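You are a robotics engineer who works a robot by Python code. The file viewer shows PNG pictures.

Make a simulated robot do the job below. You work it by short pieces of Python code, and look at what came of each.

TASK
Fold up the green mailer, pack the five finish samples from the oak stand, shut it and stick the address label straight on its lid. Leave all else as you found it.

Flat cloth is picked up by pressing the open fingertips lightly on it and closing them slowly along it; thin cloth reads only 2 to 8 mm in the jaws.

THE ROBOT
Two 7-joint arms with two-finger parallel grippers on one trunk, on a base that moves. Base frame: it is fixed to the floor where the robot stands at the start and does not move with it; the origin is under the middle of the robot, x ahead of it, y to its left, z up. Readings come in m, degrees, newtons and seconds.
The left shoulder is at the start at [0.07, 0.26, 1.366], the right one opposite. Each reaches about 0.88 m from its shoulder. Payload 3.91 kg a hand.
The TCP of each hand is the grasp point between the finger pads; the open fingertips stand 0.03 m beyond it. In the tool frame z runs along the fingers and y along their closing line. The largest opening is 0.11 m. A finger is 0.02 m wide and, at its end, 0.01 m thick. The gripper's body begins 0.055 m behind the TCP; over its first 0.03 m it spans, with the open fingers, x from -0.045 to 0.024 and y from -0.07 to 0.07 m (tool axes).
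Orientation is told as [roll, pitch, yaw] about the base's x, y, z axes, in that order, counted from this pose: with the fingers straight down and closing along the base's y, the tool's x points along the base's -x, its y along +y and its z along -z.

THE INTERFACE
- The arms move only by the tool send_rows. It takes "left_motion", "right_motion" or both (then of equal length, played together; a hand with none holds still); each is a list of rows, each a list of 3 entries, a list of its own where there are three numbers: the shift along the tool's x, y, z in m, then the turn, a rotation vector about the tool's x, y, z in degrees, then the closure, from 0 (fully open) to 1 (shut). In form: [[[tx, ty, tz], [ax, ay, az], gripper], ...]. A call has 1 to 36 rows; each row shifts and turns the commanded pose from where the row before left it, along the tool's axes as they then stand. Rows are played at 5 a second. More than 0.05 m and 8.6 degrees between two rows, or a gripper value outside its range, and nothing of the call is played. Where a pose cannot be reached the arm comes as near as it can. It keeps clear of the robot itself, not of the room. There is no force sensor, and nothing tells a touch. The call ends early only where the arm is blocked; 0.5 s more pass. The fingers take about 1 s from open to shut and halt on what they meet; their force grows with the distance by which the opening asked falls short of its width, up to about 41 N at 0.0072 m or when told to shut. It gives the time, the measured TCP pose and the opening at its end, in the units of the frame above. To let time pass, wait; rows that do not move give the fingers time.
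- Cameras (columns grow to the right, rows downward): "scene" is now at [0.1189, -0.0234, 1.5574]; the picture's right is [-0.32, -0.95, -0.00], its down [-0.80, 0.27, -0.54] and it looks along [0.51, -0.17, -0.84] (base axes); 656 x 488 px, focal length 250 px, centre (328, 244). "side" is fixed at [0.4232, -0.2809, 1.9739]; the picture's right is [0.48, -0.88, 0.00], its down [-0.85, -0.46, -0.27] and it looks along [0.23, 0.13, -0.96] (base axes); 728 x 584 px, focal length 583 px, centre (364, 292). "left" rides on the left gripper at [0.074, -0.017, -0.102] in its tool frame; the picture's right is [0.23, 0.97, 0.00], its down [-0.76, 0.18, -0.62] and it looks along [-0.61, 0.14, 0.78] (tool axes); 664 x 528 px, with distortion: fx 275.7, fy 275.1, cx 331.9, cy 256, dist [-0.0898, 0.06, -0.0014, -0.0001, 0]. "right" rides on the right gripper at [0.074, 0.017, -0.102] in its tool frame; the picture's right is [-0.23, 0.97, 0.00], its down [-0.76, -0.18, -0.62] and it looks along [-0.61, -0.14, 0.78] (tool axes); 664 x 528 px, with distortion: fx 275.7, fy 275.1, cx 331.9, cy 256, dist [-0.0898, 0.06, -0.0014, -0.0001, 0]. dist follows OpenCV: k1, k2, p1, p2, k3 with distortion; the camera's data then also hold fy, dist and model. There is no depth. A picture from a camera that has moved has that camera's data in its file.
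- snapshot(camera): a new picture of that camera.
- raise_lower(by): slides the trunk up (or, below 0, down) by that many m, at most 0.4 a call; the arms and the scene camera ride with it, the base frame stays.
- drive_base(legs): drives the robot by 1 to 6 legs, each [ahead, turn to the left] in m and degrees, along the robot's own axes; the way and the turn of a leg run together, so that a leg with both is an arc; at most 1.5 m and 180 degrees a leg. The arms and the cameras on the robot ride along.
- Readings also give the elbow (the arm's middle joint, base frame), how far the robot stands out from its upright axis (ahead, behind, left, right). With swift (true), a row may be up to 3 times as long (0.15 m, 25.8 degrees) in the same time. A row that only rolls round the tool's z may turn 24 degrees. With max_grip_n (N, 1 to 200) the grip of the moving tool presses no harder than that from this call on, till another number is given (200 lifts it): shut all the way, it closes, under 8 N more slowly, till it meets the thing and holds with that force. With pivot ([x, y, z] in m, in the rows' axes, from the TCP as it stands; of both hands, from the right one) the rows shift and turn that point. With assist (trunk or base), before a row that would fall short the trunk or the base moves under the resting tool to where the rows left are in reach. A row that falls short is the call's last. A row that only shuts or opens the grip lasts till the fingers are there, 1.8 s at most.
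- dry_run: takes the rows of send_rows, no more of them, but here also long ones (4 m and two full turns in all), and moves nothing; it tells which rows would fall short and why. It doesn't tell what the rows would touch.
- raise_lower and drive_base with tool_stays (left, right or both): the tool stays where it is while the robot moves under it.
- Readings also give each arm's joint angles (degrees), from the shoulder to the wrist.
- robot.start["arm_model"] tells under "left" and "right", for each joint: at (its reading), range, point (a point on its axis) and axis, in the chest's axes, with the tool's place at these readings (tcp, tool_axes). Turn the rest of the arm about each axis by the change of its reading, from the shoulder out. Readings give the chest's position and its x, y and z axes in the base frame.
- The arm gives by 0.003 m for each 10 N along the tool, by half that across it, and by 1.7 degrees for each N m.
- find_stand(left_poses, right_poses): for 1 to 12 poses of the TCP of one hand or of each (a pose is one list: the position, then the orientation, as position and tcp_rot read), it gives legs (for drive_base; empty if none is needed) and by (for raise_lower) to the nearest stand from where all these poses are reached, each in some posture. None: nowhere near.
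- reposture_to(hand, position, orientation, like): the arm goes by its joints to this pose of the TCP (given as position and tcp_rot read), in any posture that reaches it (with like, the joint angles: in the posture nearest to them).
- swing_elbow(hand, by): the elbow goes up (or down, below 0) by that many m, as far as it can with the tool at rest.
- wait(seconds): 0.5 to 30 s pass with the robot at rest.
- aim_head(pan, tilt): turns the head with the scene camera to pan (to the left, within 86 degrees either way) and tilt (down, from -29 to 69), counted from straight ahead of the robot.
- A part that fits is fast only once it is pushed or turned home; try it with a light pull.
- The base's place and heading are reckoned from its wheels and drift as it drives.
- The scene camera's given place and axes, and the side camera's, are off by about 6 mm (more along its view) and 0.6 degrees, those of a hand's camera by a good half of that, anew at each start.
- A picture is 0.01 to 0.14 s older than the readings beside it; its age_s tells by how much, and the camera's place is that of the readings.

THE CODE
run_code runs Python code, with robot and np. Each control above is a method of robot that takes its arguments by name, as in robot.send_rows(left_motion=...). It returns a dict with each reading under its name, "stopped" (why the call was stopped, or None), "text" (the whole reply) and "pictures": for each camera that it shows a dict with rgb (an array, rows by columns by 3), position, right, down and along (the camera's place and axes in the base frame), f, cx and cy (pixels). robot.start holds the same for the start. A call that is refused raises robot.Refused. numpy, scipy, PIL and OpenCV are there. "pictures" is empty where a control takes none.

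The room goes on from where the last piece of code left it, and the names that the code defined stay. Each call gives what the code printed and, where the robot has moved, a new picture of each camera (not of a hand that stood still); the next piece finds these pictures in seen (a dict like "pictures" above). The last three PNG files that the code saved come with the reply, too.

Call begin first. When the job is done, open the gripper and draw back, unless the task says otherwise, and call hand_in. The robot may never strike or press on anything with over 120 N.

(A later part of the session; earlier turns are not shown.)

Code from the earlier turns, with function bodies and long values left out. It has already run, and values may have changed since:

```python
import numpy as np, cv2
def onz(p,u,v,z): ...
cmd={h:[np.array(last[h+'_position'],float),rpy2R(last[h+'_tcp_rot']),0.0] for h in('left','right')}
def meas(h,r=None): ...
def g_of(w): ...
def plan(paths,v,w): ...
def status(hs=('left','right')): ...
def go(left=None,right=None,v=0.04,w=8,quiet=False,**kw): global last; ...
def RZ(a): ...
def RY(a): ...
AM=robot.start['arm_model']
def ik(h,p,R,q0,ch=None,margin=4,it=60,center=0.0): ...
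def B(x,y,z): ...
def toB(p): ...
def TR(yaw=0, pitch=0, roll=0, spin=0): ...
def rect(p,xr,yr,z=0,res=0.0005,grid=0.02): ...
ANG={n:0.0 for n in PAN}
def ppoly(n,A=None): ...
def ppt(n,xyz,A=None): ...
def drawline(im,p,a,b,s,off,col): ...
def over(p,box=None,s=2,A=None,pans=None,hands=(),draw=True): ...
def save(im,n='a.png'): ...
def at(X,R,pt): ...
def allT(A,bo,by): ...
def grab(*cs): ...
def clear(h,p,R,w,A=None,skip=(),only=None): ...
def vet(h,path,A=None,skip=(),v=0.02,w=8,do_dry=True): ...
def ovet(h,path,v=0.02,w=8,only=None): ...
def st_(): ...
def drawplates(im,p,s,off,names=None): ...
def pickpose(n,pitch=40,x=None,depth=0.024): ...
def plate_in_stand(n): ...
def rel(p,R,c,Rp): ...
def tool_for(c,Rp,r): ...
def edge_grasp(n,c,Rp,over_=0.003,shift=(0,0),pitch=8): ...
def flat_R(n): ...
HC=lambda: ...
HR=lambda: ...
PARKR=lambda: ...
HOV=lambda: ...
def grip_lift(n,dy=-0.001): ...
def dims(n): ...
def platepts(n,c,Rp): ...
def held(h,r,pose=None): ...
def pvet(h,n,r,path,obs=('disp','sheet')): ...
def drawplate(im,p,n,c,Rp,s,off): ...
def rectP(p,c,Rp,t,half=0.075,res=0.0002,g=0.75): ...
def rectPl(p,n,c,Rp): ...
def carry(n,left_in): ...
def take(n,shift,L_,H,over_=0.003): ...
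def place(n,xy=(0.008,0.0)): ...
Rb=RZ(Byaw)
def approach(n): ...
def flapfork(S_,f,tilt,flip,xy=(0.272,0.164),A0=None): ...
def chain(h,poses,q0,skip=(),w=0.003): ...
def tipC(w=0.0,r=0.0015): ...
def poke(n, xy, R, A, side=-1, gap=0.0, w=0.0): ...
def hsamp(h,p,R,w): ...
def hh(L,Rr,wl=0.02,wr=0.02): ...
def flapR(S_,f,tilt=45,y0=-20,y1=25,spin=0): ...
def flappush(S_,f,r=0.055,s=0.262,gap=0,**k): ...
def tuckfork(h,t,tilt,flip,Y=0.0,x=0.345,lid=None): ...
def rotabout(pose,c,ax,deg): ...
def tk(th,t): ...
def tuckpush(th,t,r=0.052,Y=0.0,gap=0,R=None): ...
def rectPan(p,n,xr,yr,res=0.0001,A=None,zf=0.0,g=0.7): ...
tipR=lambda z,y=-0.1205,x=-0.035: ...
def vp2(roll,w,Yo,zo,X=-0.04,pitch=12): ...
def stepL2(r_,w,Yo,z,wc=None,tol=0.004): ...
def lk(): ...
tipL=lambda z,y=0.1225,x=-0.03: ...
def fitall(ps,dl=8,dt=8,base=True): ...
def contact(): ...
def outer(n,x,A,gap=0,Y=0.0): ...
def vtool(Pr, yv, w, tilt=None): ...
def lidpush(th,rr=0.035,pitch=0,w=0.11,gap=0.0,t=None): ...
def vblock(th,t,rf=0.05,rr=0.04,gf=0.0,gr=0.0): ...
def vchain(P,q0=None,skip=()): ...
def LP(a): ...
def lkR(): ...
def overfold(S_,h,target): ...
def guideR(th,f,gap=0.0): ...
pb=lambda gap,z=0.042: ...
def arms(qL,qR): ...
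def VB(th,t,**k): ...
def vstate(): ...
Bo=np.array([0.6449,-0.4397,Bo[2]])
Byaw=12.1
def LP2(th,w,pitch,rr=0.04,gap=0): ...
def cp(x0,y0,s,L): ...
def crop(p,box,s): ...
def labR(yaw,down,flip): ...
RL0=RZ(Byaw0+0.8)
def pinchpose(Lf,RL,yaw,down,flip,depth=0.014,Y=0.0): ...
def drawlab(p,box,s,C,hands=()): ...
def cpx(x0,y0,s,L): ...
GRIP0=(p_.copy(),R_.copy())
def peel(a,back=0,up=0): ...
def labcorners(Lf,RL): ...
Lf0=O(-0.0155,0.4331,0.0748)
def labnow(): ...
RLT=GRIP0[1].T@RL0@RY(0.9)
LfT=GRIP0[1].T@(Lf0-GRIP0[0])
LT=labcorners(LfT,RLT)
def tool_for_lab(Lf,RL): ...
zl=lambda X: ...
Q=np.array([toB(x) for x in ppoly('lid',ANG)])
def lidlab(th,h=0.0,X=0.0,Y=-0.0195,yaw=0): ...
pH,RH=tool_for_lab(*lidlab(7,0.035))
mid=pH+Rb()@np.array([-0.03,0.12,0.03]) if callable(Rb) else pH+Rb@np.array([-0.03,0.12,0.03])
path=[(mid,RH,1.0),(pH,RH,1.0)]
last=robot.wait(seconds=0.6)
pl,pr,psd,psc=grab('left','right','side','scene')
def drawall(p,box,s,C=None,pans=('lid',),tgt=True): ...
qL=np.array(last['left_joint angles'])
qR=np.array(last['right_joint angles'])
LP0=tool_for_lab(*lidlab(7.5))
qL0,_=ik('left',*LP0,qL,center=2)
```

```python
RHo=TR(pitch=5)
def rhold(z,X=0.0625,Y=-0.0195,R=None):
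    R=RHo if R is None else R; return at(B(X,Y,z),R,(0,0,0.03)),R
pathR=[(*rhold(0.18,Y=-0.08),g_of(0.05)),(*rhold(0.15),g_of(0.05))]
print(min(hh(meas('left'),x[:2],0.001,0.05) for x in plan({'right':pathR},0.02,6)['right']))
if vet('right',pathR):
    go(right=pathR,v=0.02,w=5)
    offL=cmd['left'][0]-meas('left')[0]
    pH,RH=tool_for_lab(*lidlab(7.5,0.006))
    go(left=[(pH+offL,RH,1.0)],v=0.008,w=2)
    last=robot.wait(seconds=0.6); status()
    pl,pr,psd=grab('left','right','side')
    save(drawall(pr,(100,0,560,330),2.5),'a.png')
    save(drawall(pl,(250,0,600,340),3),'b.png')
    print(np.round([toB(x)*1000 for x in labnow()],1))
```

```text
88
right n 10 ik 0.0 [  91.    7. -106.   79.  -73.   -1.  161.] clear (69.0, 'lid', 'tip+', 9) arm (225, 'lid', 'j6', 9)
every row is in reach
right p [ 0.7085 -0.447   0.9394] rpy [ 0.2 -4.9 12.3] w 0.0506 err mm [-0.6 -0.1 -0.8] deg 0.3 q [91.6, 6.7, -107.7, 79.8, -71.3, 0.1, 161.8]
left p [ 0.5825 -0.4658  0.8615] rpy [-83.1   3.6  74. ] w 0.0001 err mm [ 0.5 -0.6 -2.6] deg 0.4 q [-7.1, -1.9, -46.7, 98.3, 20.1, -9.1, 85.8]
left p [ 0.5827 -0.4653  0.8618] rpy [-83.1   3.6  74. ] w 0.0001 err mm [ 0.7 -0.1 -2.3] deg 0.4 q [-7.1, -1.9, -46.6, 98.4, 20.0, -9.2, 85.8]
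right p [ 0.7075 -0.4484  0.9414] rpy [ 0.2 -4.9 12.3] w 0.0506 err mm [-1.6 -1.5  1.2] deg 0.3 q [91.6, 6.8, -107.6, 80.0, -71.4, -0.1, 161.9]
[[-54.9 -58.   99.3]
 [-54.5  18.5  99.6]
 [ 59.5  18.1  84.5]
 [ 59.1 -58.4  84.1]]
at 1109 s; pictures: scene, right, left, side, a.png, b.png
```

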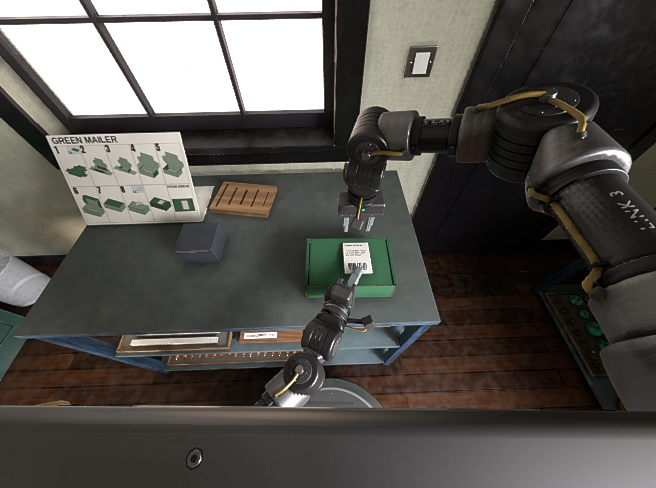

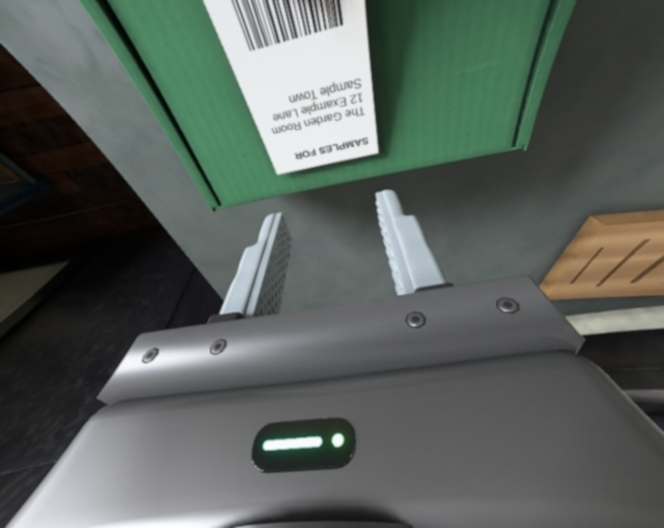

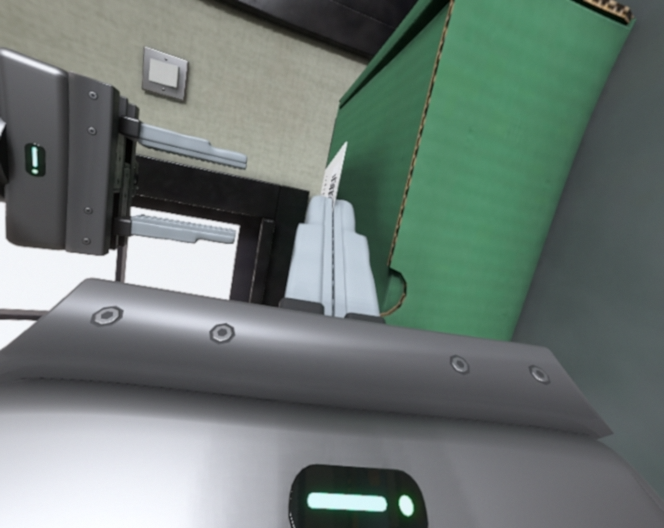

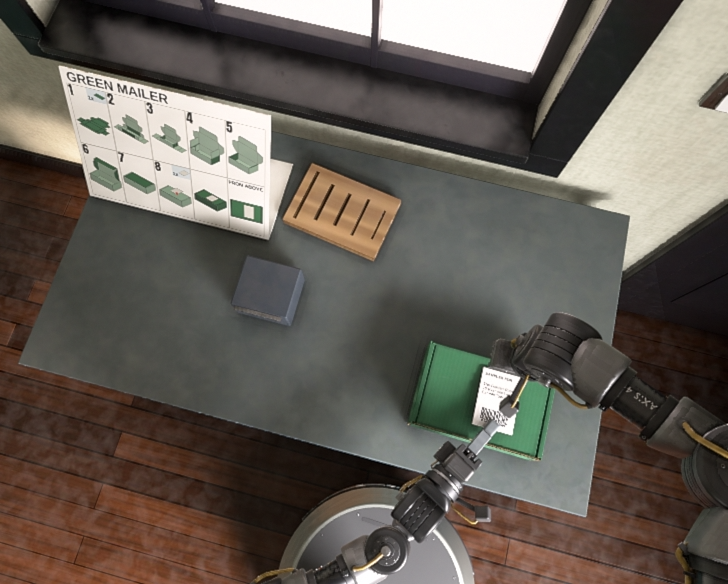

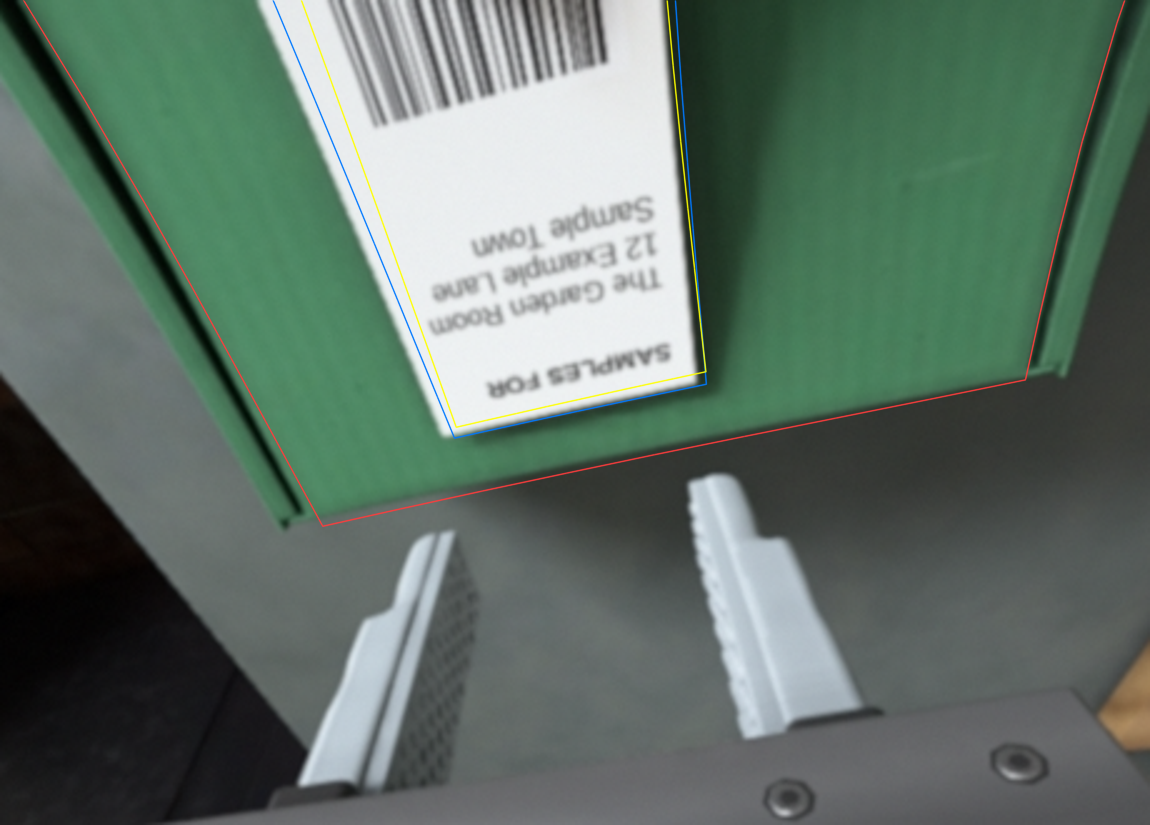

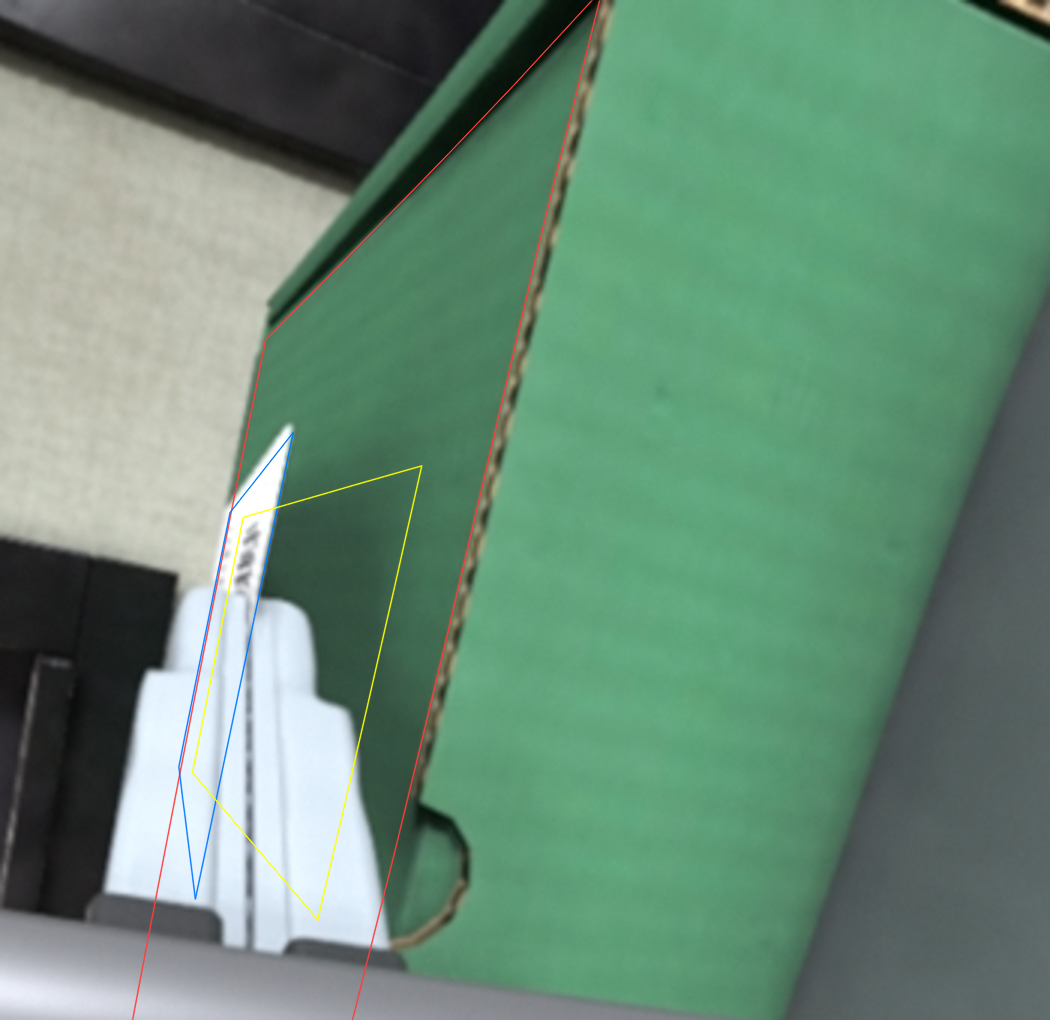

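```python
def q(U,V,z,p=pr,box=(100,0),s=2.5): return np.round(toB(onz(p,box[0]+U/s,box[1]+V/s,Bo[2]+z))*1000,1)
print('label far', q(443,437,0.0845), q(697,384,0.0845))
print('label sides', q(258,0,0.095), q(667,0,0.095))
print('box rear corners', q(283,528,0.081), q(1066,378,0.081))
print('rear edge', q(330,513,0.081),q(640,450,0.081),q(1020,373,0.081))
im=rect(pr,(-0.1,0.1),(-0.14,0.14),z=0.081,res=0.00025); save(im,'a.png')
```

```text
label far [ 58.3 -61.4  84.5] [59.2 15.7 84.5]
label sides [-41.8 -61.5  95. ] [-25.1  17.1  95. ]
box rear corners [  78.4 -127.1   81. ] [ 83.1 126.2  81. ]
rear edge [  76.8 -108.7   81. ] [78.3 -3.9 81. ] [ 78.3 111.9  81. ]
at 1109 s; pictures: a.png
```

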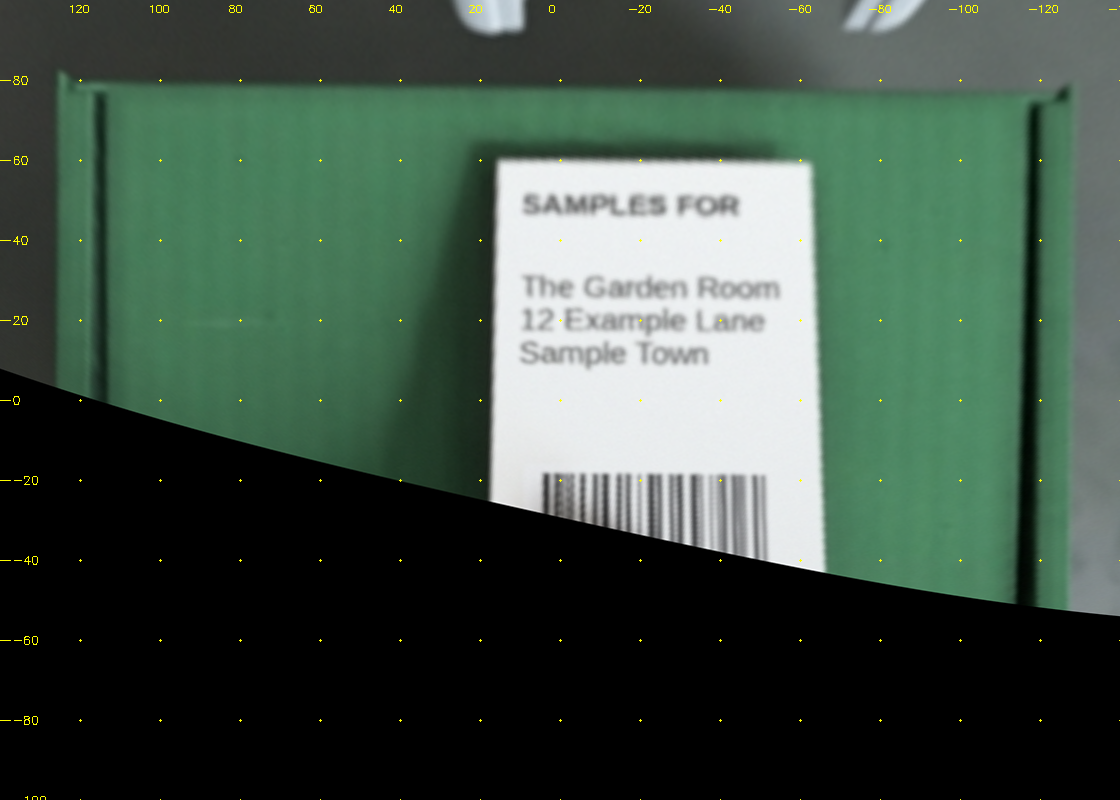

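```python
def labgo(th,h,X,Y,yaw=0,g=1.0,n=2,v=0.003):
    p,R=tool_for_lab(*lidlab(th,h,X,Y,yaw))
    for i in range(n):
        off=cmd['left'][0]-meas('left')[0]
        if i and np.linalg.norm(meas('left')[0]-p)<0.0008: break
        go(left=[(p+off,R,g)],v=v,w=1,quiet=True); 
        global last; last=robot.wait(seconds=0.5)
    status(['left']); print(np.round([toB(x)*1000 for x in labnow()],1), clear('left',*meas('left'),0.001)[:2])
labgo(8,0.003,-0.001,-0.0172,0.0)
labgo(8,0.0012,-0.001,-0.0172,0.0,n=1)
pl,pr=grab('left','right')
save(rect(pr,(-0.06,0.1),(-0.14,0.14),z=0.0815,res=0.00025),'a.png')
save(drawall(pl,(280,100,450,340),4.5),'b.png')
```

```text
left p [ 0.5769 -0.4622  0.8627] rpy [-82.8   4.2  74. ] w 0.0001 err mm [0.5 0.3 0.1] deg 0.3 q [-7.9, -1.3, -46.5, 99.3, 19.8, -9.4, 86.3]
[[-59.9 -53.8 100.4]
 [-59.6  22.7 100.2]
 [ 54.3  22.1  84. ]
 [ 53.9 -54.4  84.1]] [(7.0, 'F', 'fing+'), (8.0, 'lid', 'fing+')]
left p [ 0.5795 -0.463   0.8593] rpy [-82.9   4.2  73.9] w 0.0001 err mm [ 0.4  0.7 -1. ] deg 0.4 q [-7.6, -1.6, -46.4, 98.3, 19.8, -8.9, 86.4]
[[-57.6 -55.1  97. ]
 [-57.1  21.4  96.8]
 [ 56.7  20.6  80.7]
 [ 56.2 -55.9  81. ]] [(3.9, 'F', 'fing+'), (4.4, 'lid', 'fing+')]
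at 1113 s; pictures: scene, left, side, a.png, b.png
```

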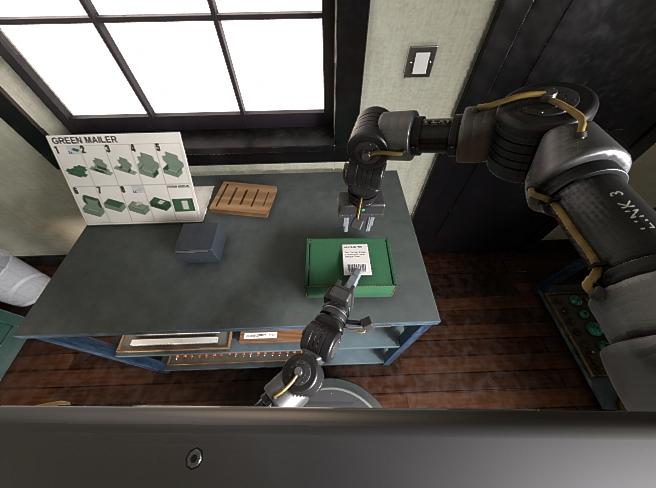

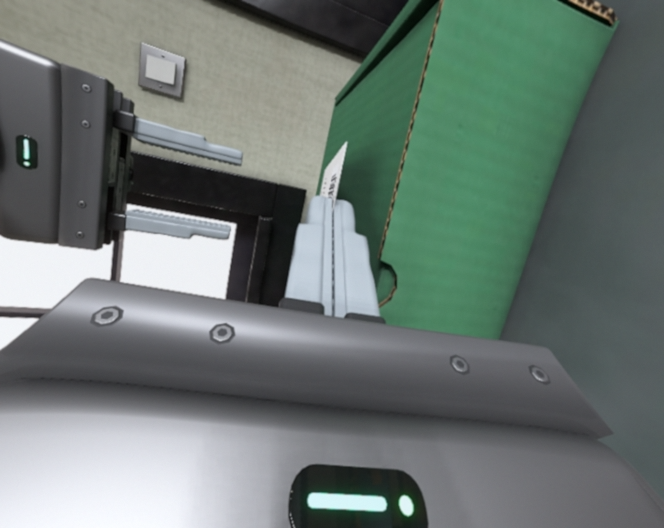

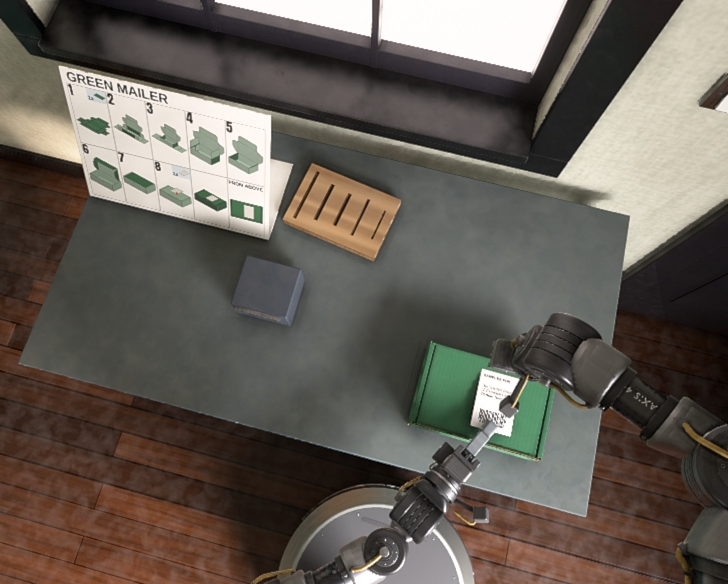

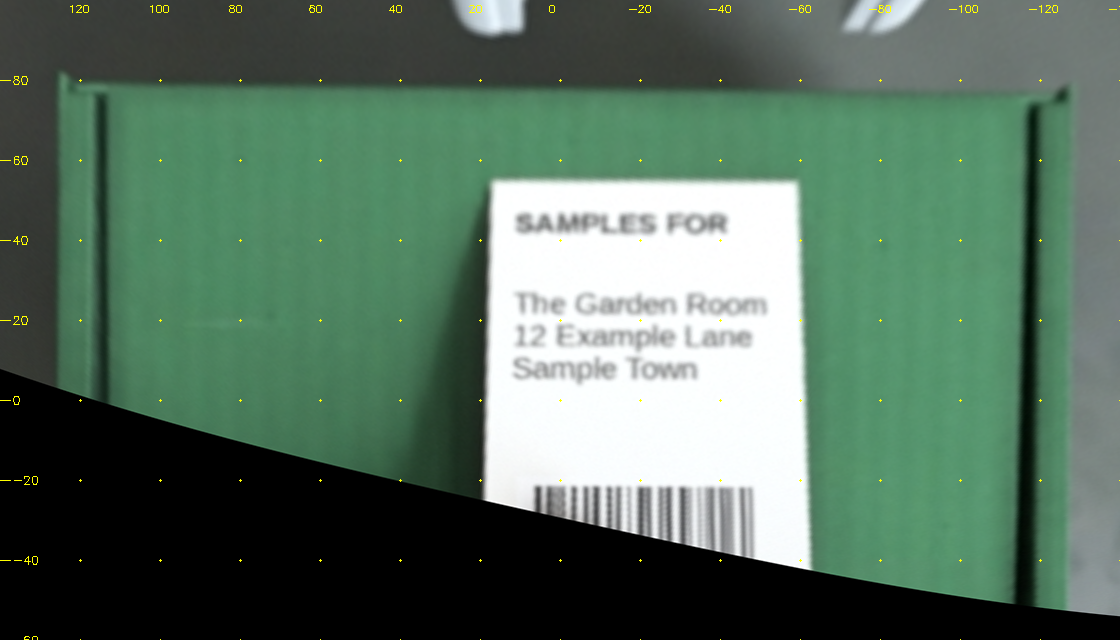

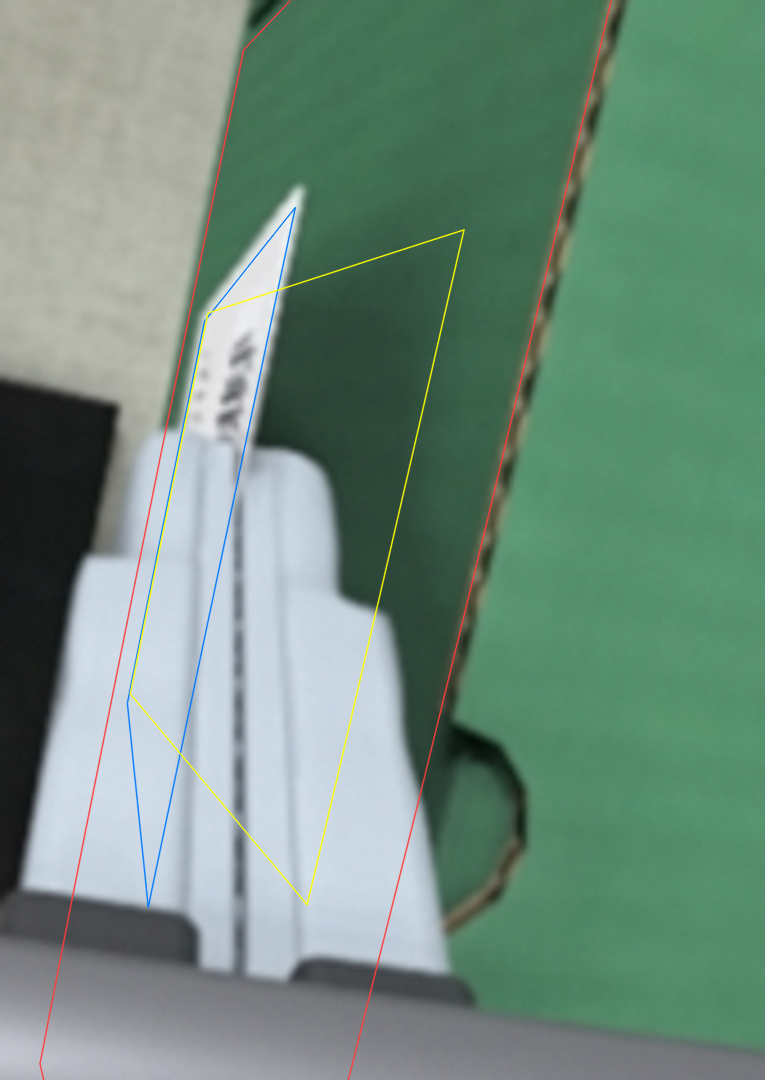

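```python
pc1,Rc1,_=cmd['left']
go(left=[(pc1+np.array([0,0,0.002]),Rc1,g_of(0.0045))],v=0.0007,w=1)
last=robot.wait(seconds=0.8); status(['left'])
print(clear('left',*meas('left'),last['left_gripper_width'])[:2])
def look():
    global pl,pr
    pl,pr=grab('left','right')
    save(rect(pr,(-0.06,0.1),(-0.14,0.14),z=0.0815,res=0.00025),'a.png')
    save(over(pl,(280,100,450,340),4.5,draw=False),'b.png')
look()
```

```text
left p [ 0.5793 -0.4627  0.8622] rpy [-82.9   4.2  73.9] w 0.0047 err mm [ 0.2  1.  -0.1] deg 0.4 q [-7.6, -1.7, -46.4, 98.7, 19.8, -9.3, 86.2]
left p [ 0.5794 -0.4627  0.8623] rpy [-82.9   4.2  73.9] w 0.0047 err mm [0.3 1.  0. ] deg 0.4 q [-7.6, -1.7, -46.4, 98.7, 19.8, -9.2, 86.3]
[(5.0, 'F', 'fing+'), (5.6, 'lid', 'fing+')]
at 1115 s; pictures: scene, left, side, a.png, b.png
```

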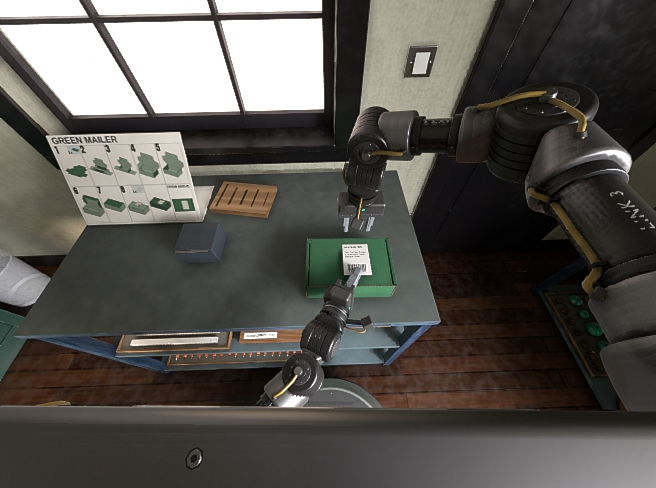

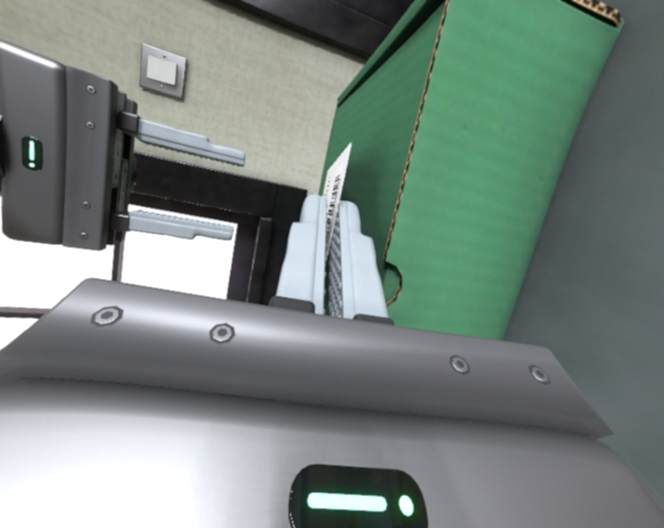

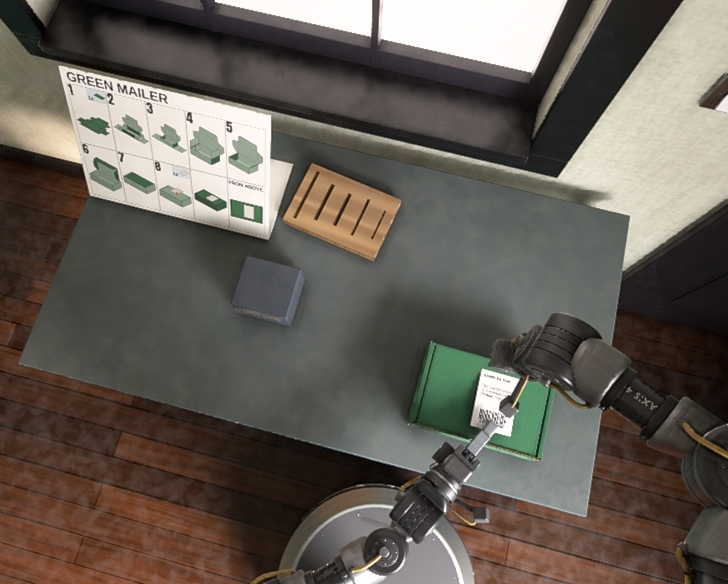

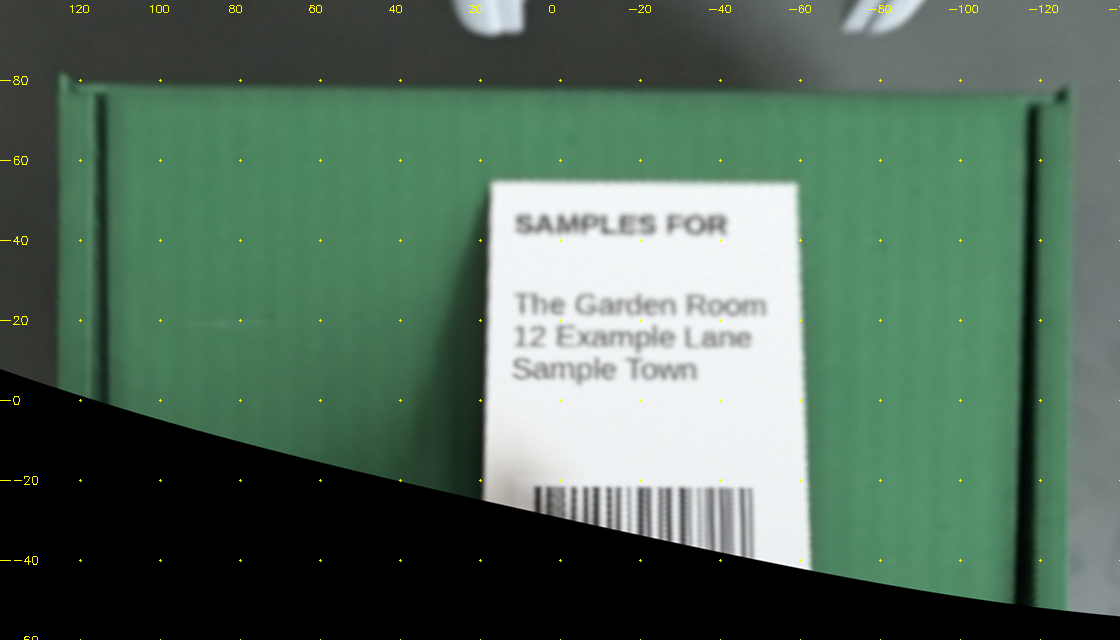

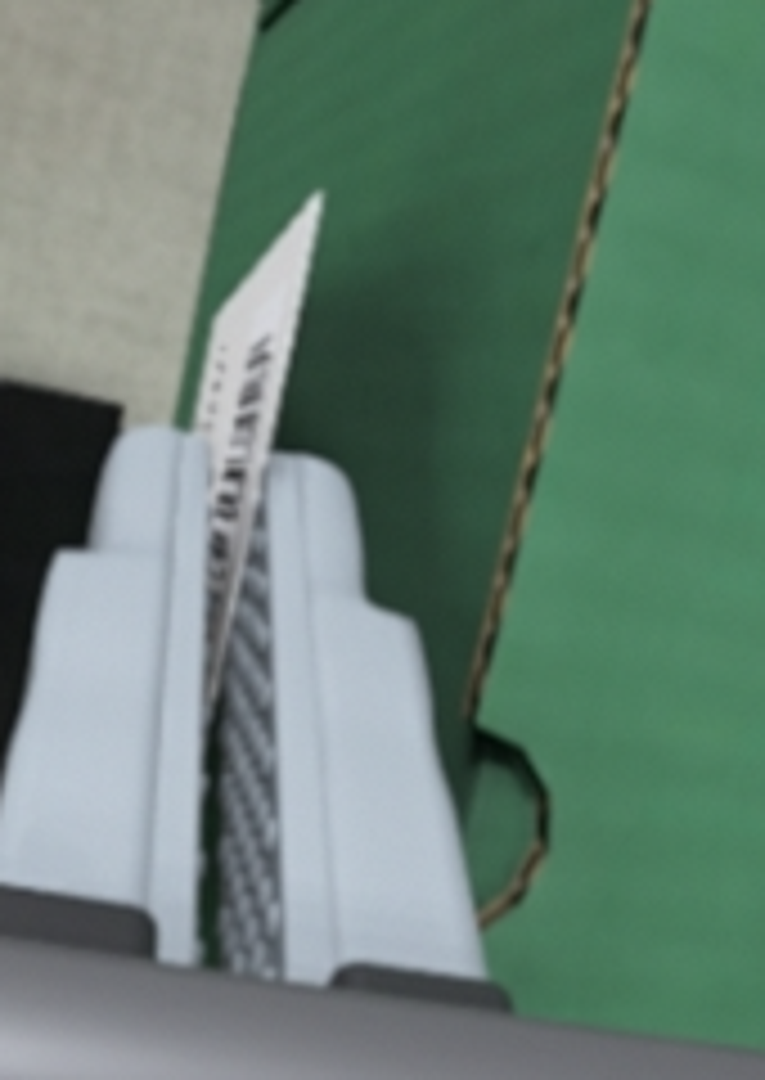

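```python
pc2,Rc2,g2=cmd['left']; XB=RZ(Byaw)[:,0]; m0=meas('left')[0]
go(left=[(pc2-XB*0.003,Rc2,g2)],v=0.001,w=1)
last=robot.wait(seconds=0.5); print(RZ(Byaw).T@(meas('left')[0]-m0)*1000)
look()
```

```text
left p [ 0.5753 -0.4636  0.8614] rpy [-82.9   4.2  73.9] w 0.0047 err mm [-0.8  0.8 -0.9] deg 0.4 q [-8.0, -1.6, -46.6, 99.1, 19.9, -9.3, 85.9]
[-4.1976 -0.0157 -1.    ]
at 1116 s; pictures: scene, left, side, a.png, b.png
```

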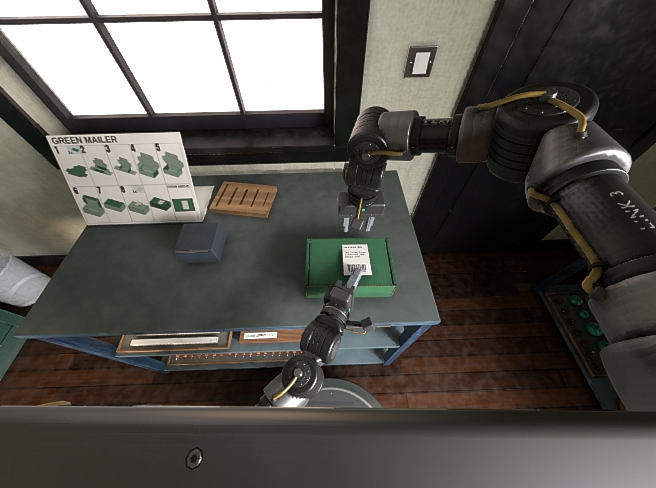

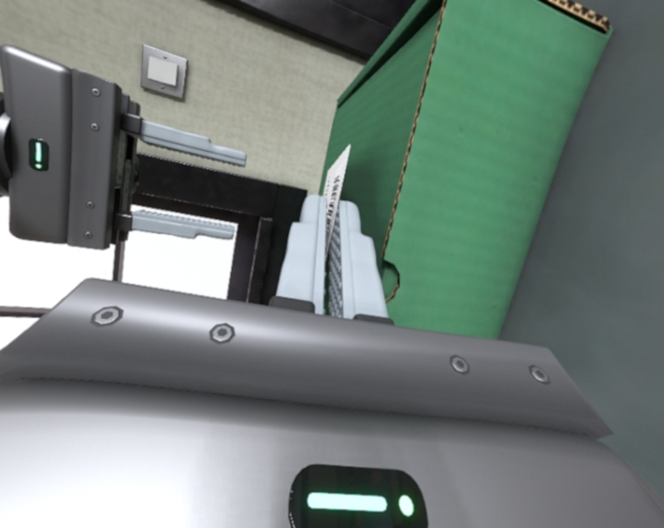

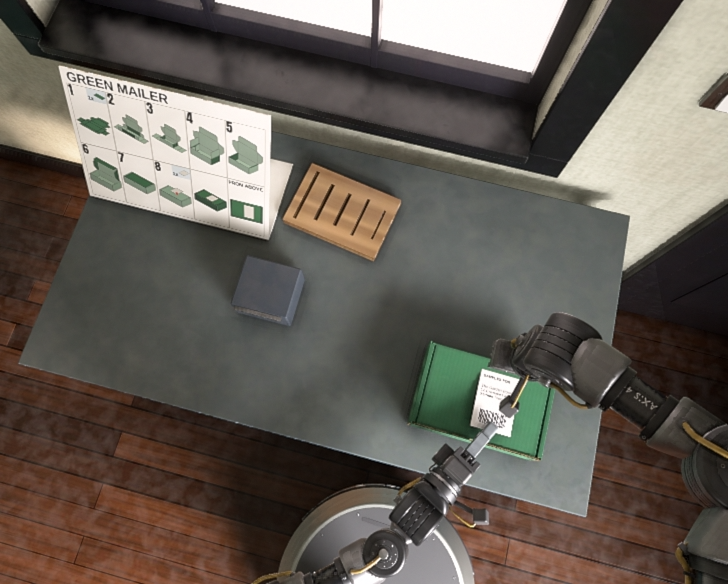

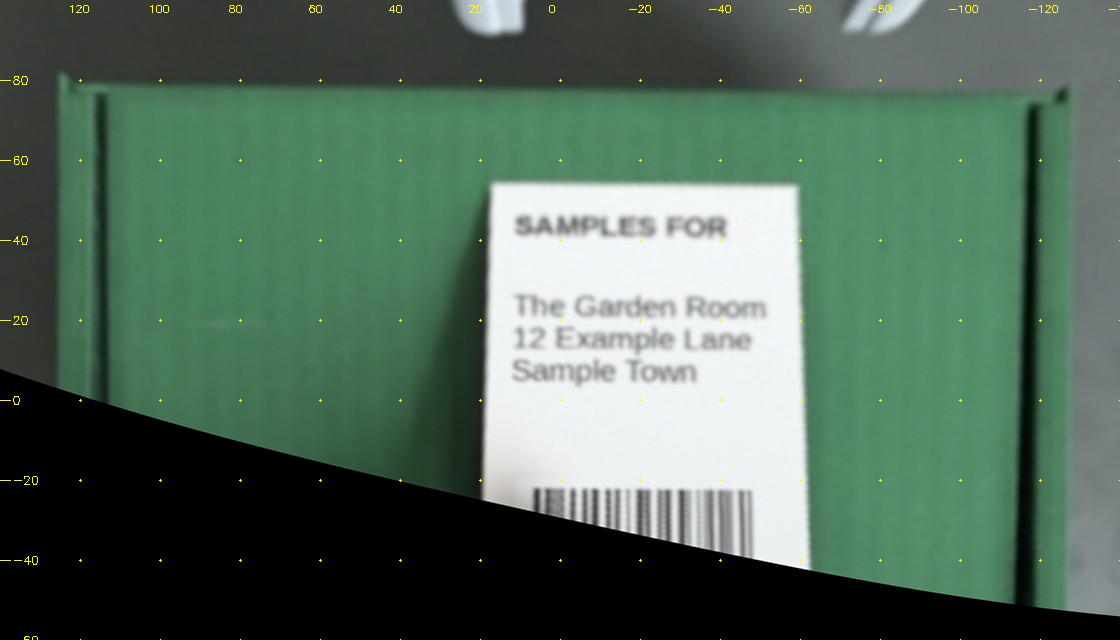

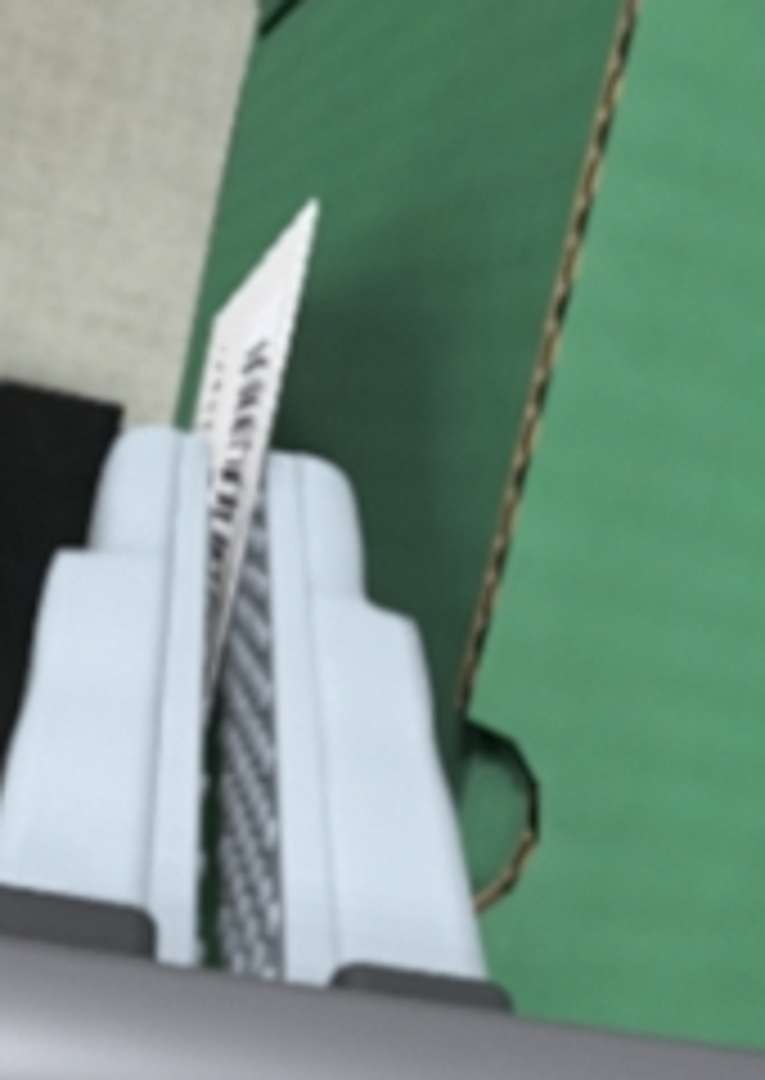

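```python
go(left=[(pc2-XB*0.009-np.array([0,0,0.0005]),Rc2,g2)],v=0.002,w=1)
last=robot.wait(seconds=0.5); print(RZ(Byaw).T@(meas('left')[0]-m0)*1000, clear('left',*meas('left'),last['left_gripper_width'])[:2])
look()
```

```text
left p [ 0.5715 -0.4659  0.8612] rpy [-82.9   4.2  73.9] w 0.0047 err mm [ 1.2 -0.3 -0.6] deg 0.4 q [-8.7, -1.6, -46.9, 99.5, 20.2, -8.9, 85.4]
[-8.5158 -1.5398 -1.2   ] [(2.6, 'F', 'fing+'), (4.6, 'lid', 'fing+')]
at 1118 s; pictures: scene, left, side, a.png, b.png
```

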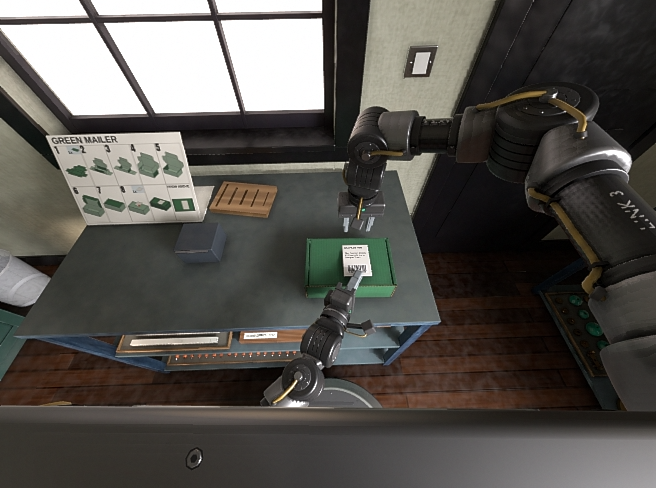

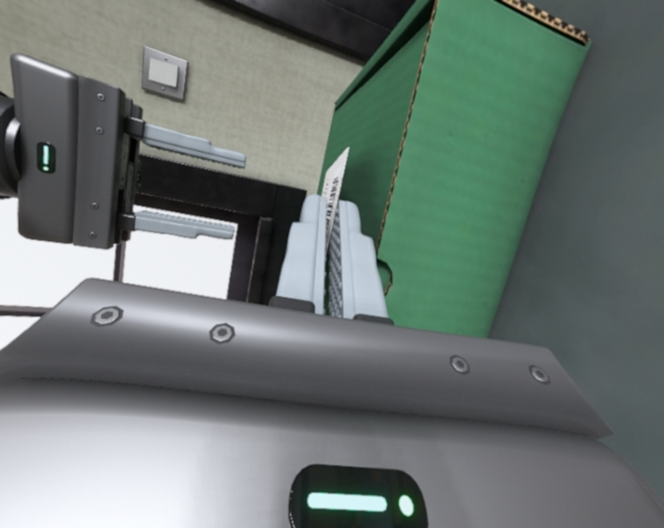

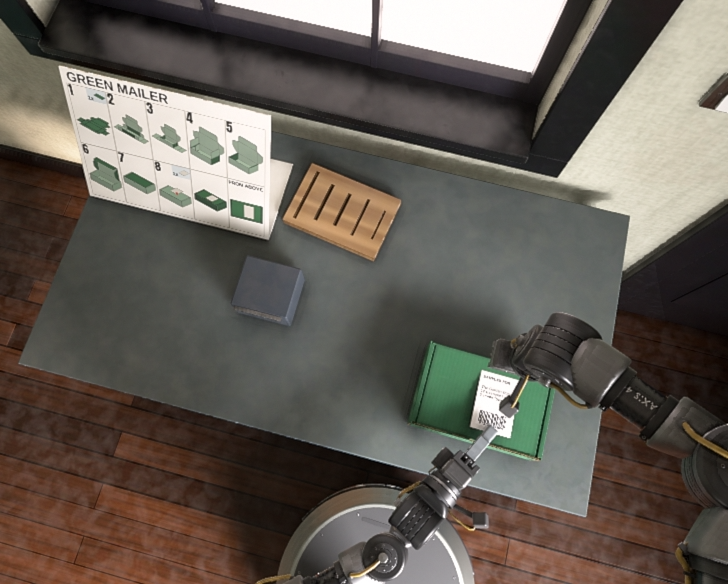

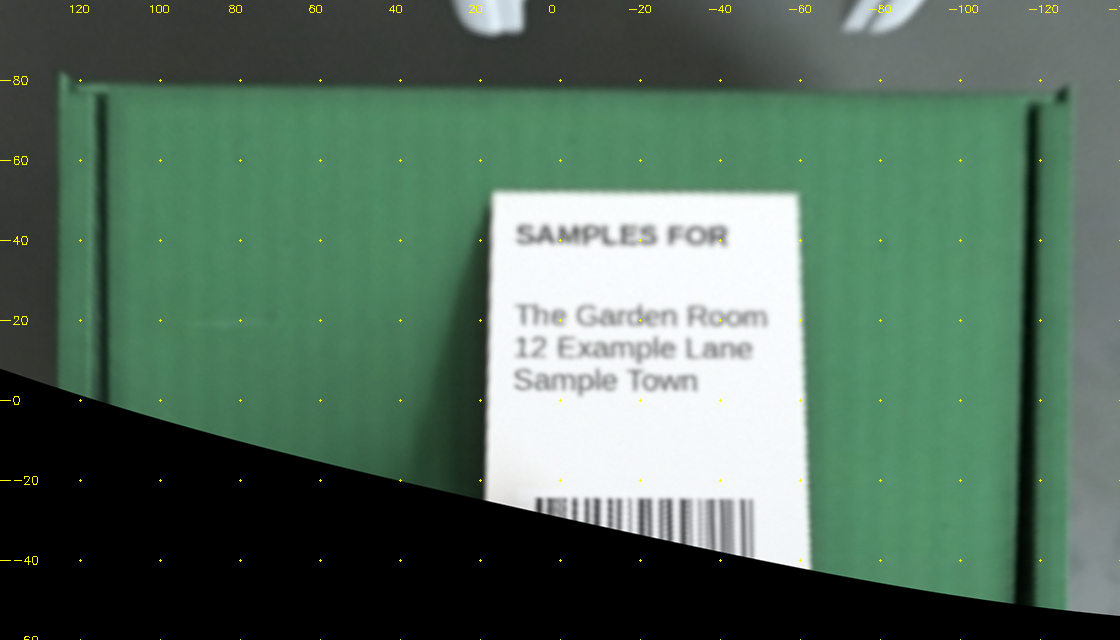

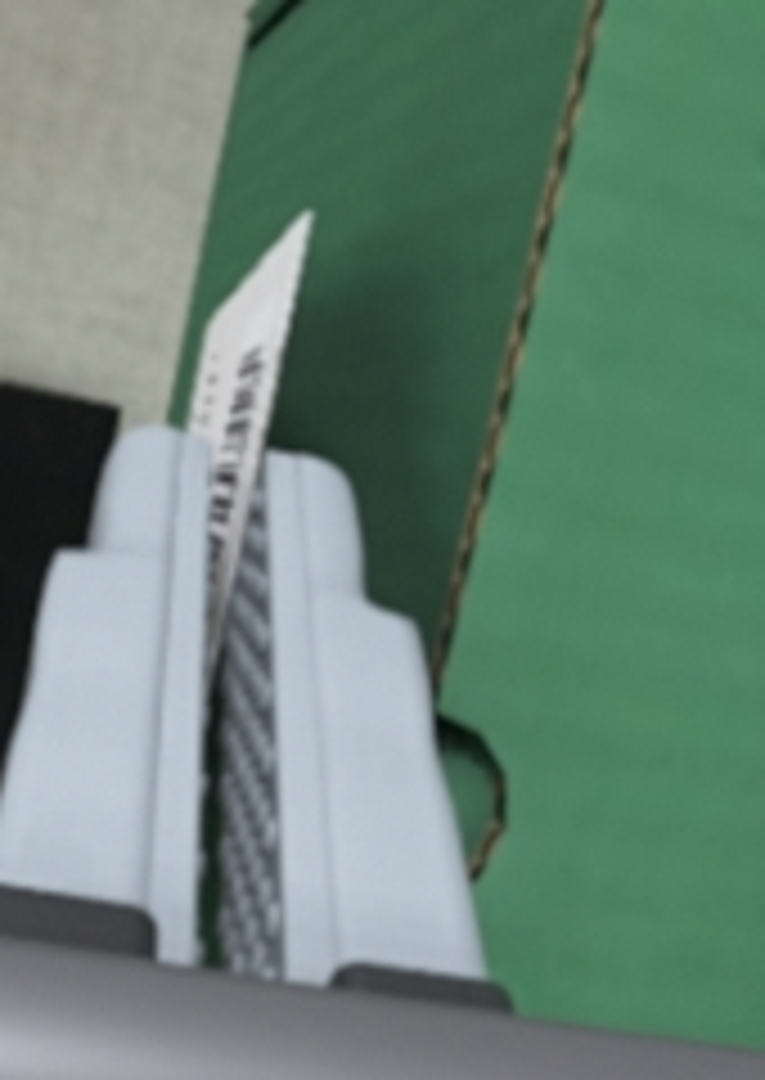

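```python
pc3,Rc3,_=cmd['left']; YB=RZ(Byaw)[:,1]; m3=meas('left')
c_=B(-0.060,-0.013,0.096)
def tipped(a,dx,w,dz=0.0,base=None):
    p,R=base or (pc3,Rc3)
    p=p-R[:,1]*(w-0.0045)/2
    p,R=rotabout((p,R),c_,YB,a); return p+XB*dx+np.array([0,0,dz]),R
for a in(0,7,14,18):
    pm_,Rm_=tipped(a,0.002,0.010,0,m3)
    print(a,clear('left',pm_,Rm_,0.010)[:2],hh((pm_,Rm_),meas('right'),0.01,0.05))
path=[(*tipped(7,0.001,0.010,0.0005),g_of(0.010)),(*tipped(14,0.002,0.010,0.001),g_of(0.010))]
print(vet('left',path,v=0.004,w=1.5))
```

```text
0 [(3.0, 'F', 'fing+'), (4.9, 'lid', 'fing+')] 103
7 [(5.4, 'F', 'fing+'), (5.6, 'lid', 'tip+')] 102
14 [(4.9, 'lid', 'tip+'), (7.5, 'F', 'fing+')] 96
18 [(4.7, 'lid', 'tip+'), (8.5, 'F', 'fing+')] 91
left n 10 ik 0.0 [ -3.   1. -53. 106.  28. -31.  92.] clear (3.9, 'F', 'fing+', 0) arm (58, 'table', 'elb', 6)
every row is in reach
True
at 1118 s; pictures: scene, side
```

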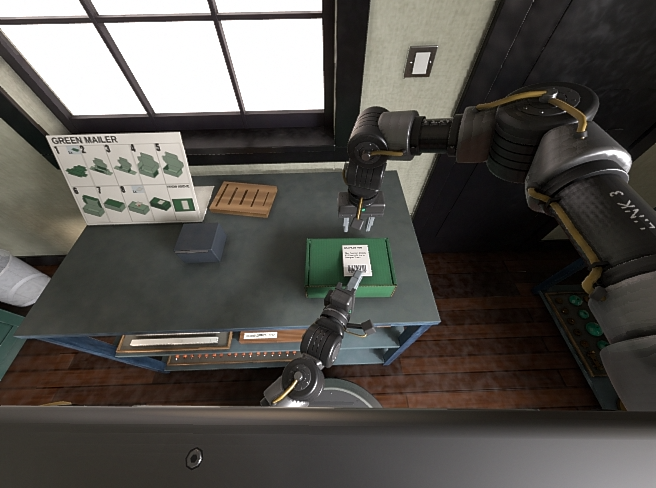

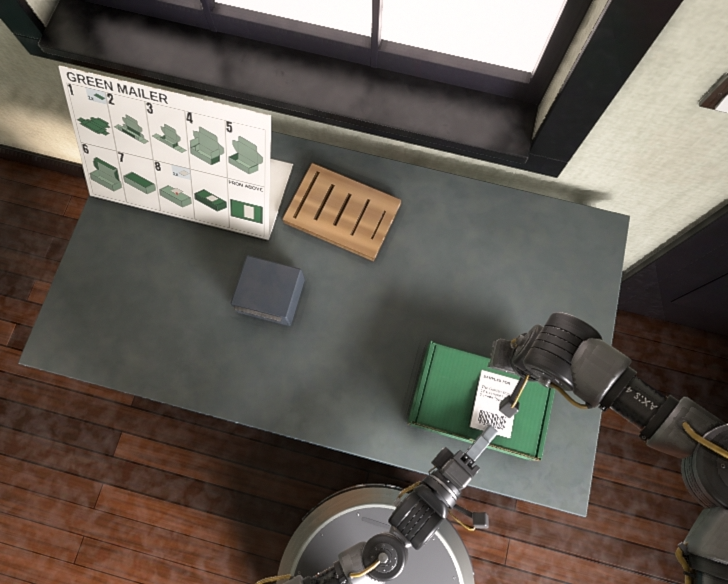

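```python
p_,R_=tipped(0,0,0.010,0.0005)
go(left=[(p_,R_,g2)],v=0.001,w=1,quiet=True); go(left=[(p_,R_,g_of(0.010))],quiet=True)
go(left=path,v=0.004,w=1.5)
last=robot.wait(seconds=0.5); print(clear('left',*meas('left'),last['left_gripper_width'])[:2])
look()
```

```text
left p [ 0.5756 -0.4641  0.8701] rpy [-70.2  10.3  75.5] w 0.0092 err mm [0.5 0.5 0.2] deg 0.4 q [-8.3, -4.1, -44.7, 106.8, 20.1, -29.9, 87.3]
[(7.1, 'lid', 'tip+'), (9.7, 'F', 'fing+')]
at 1122 s; pictures: scene, left, side, a.png, b.png
```

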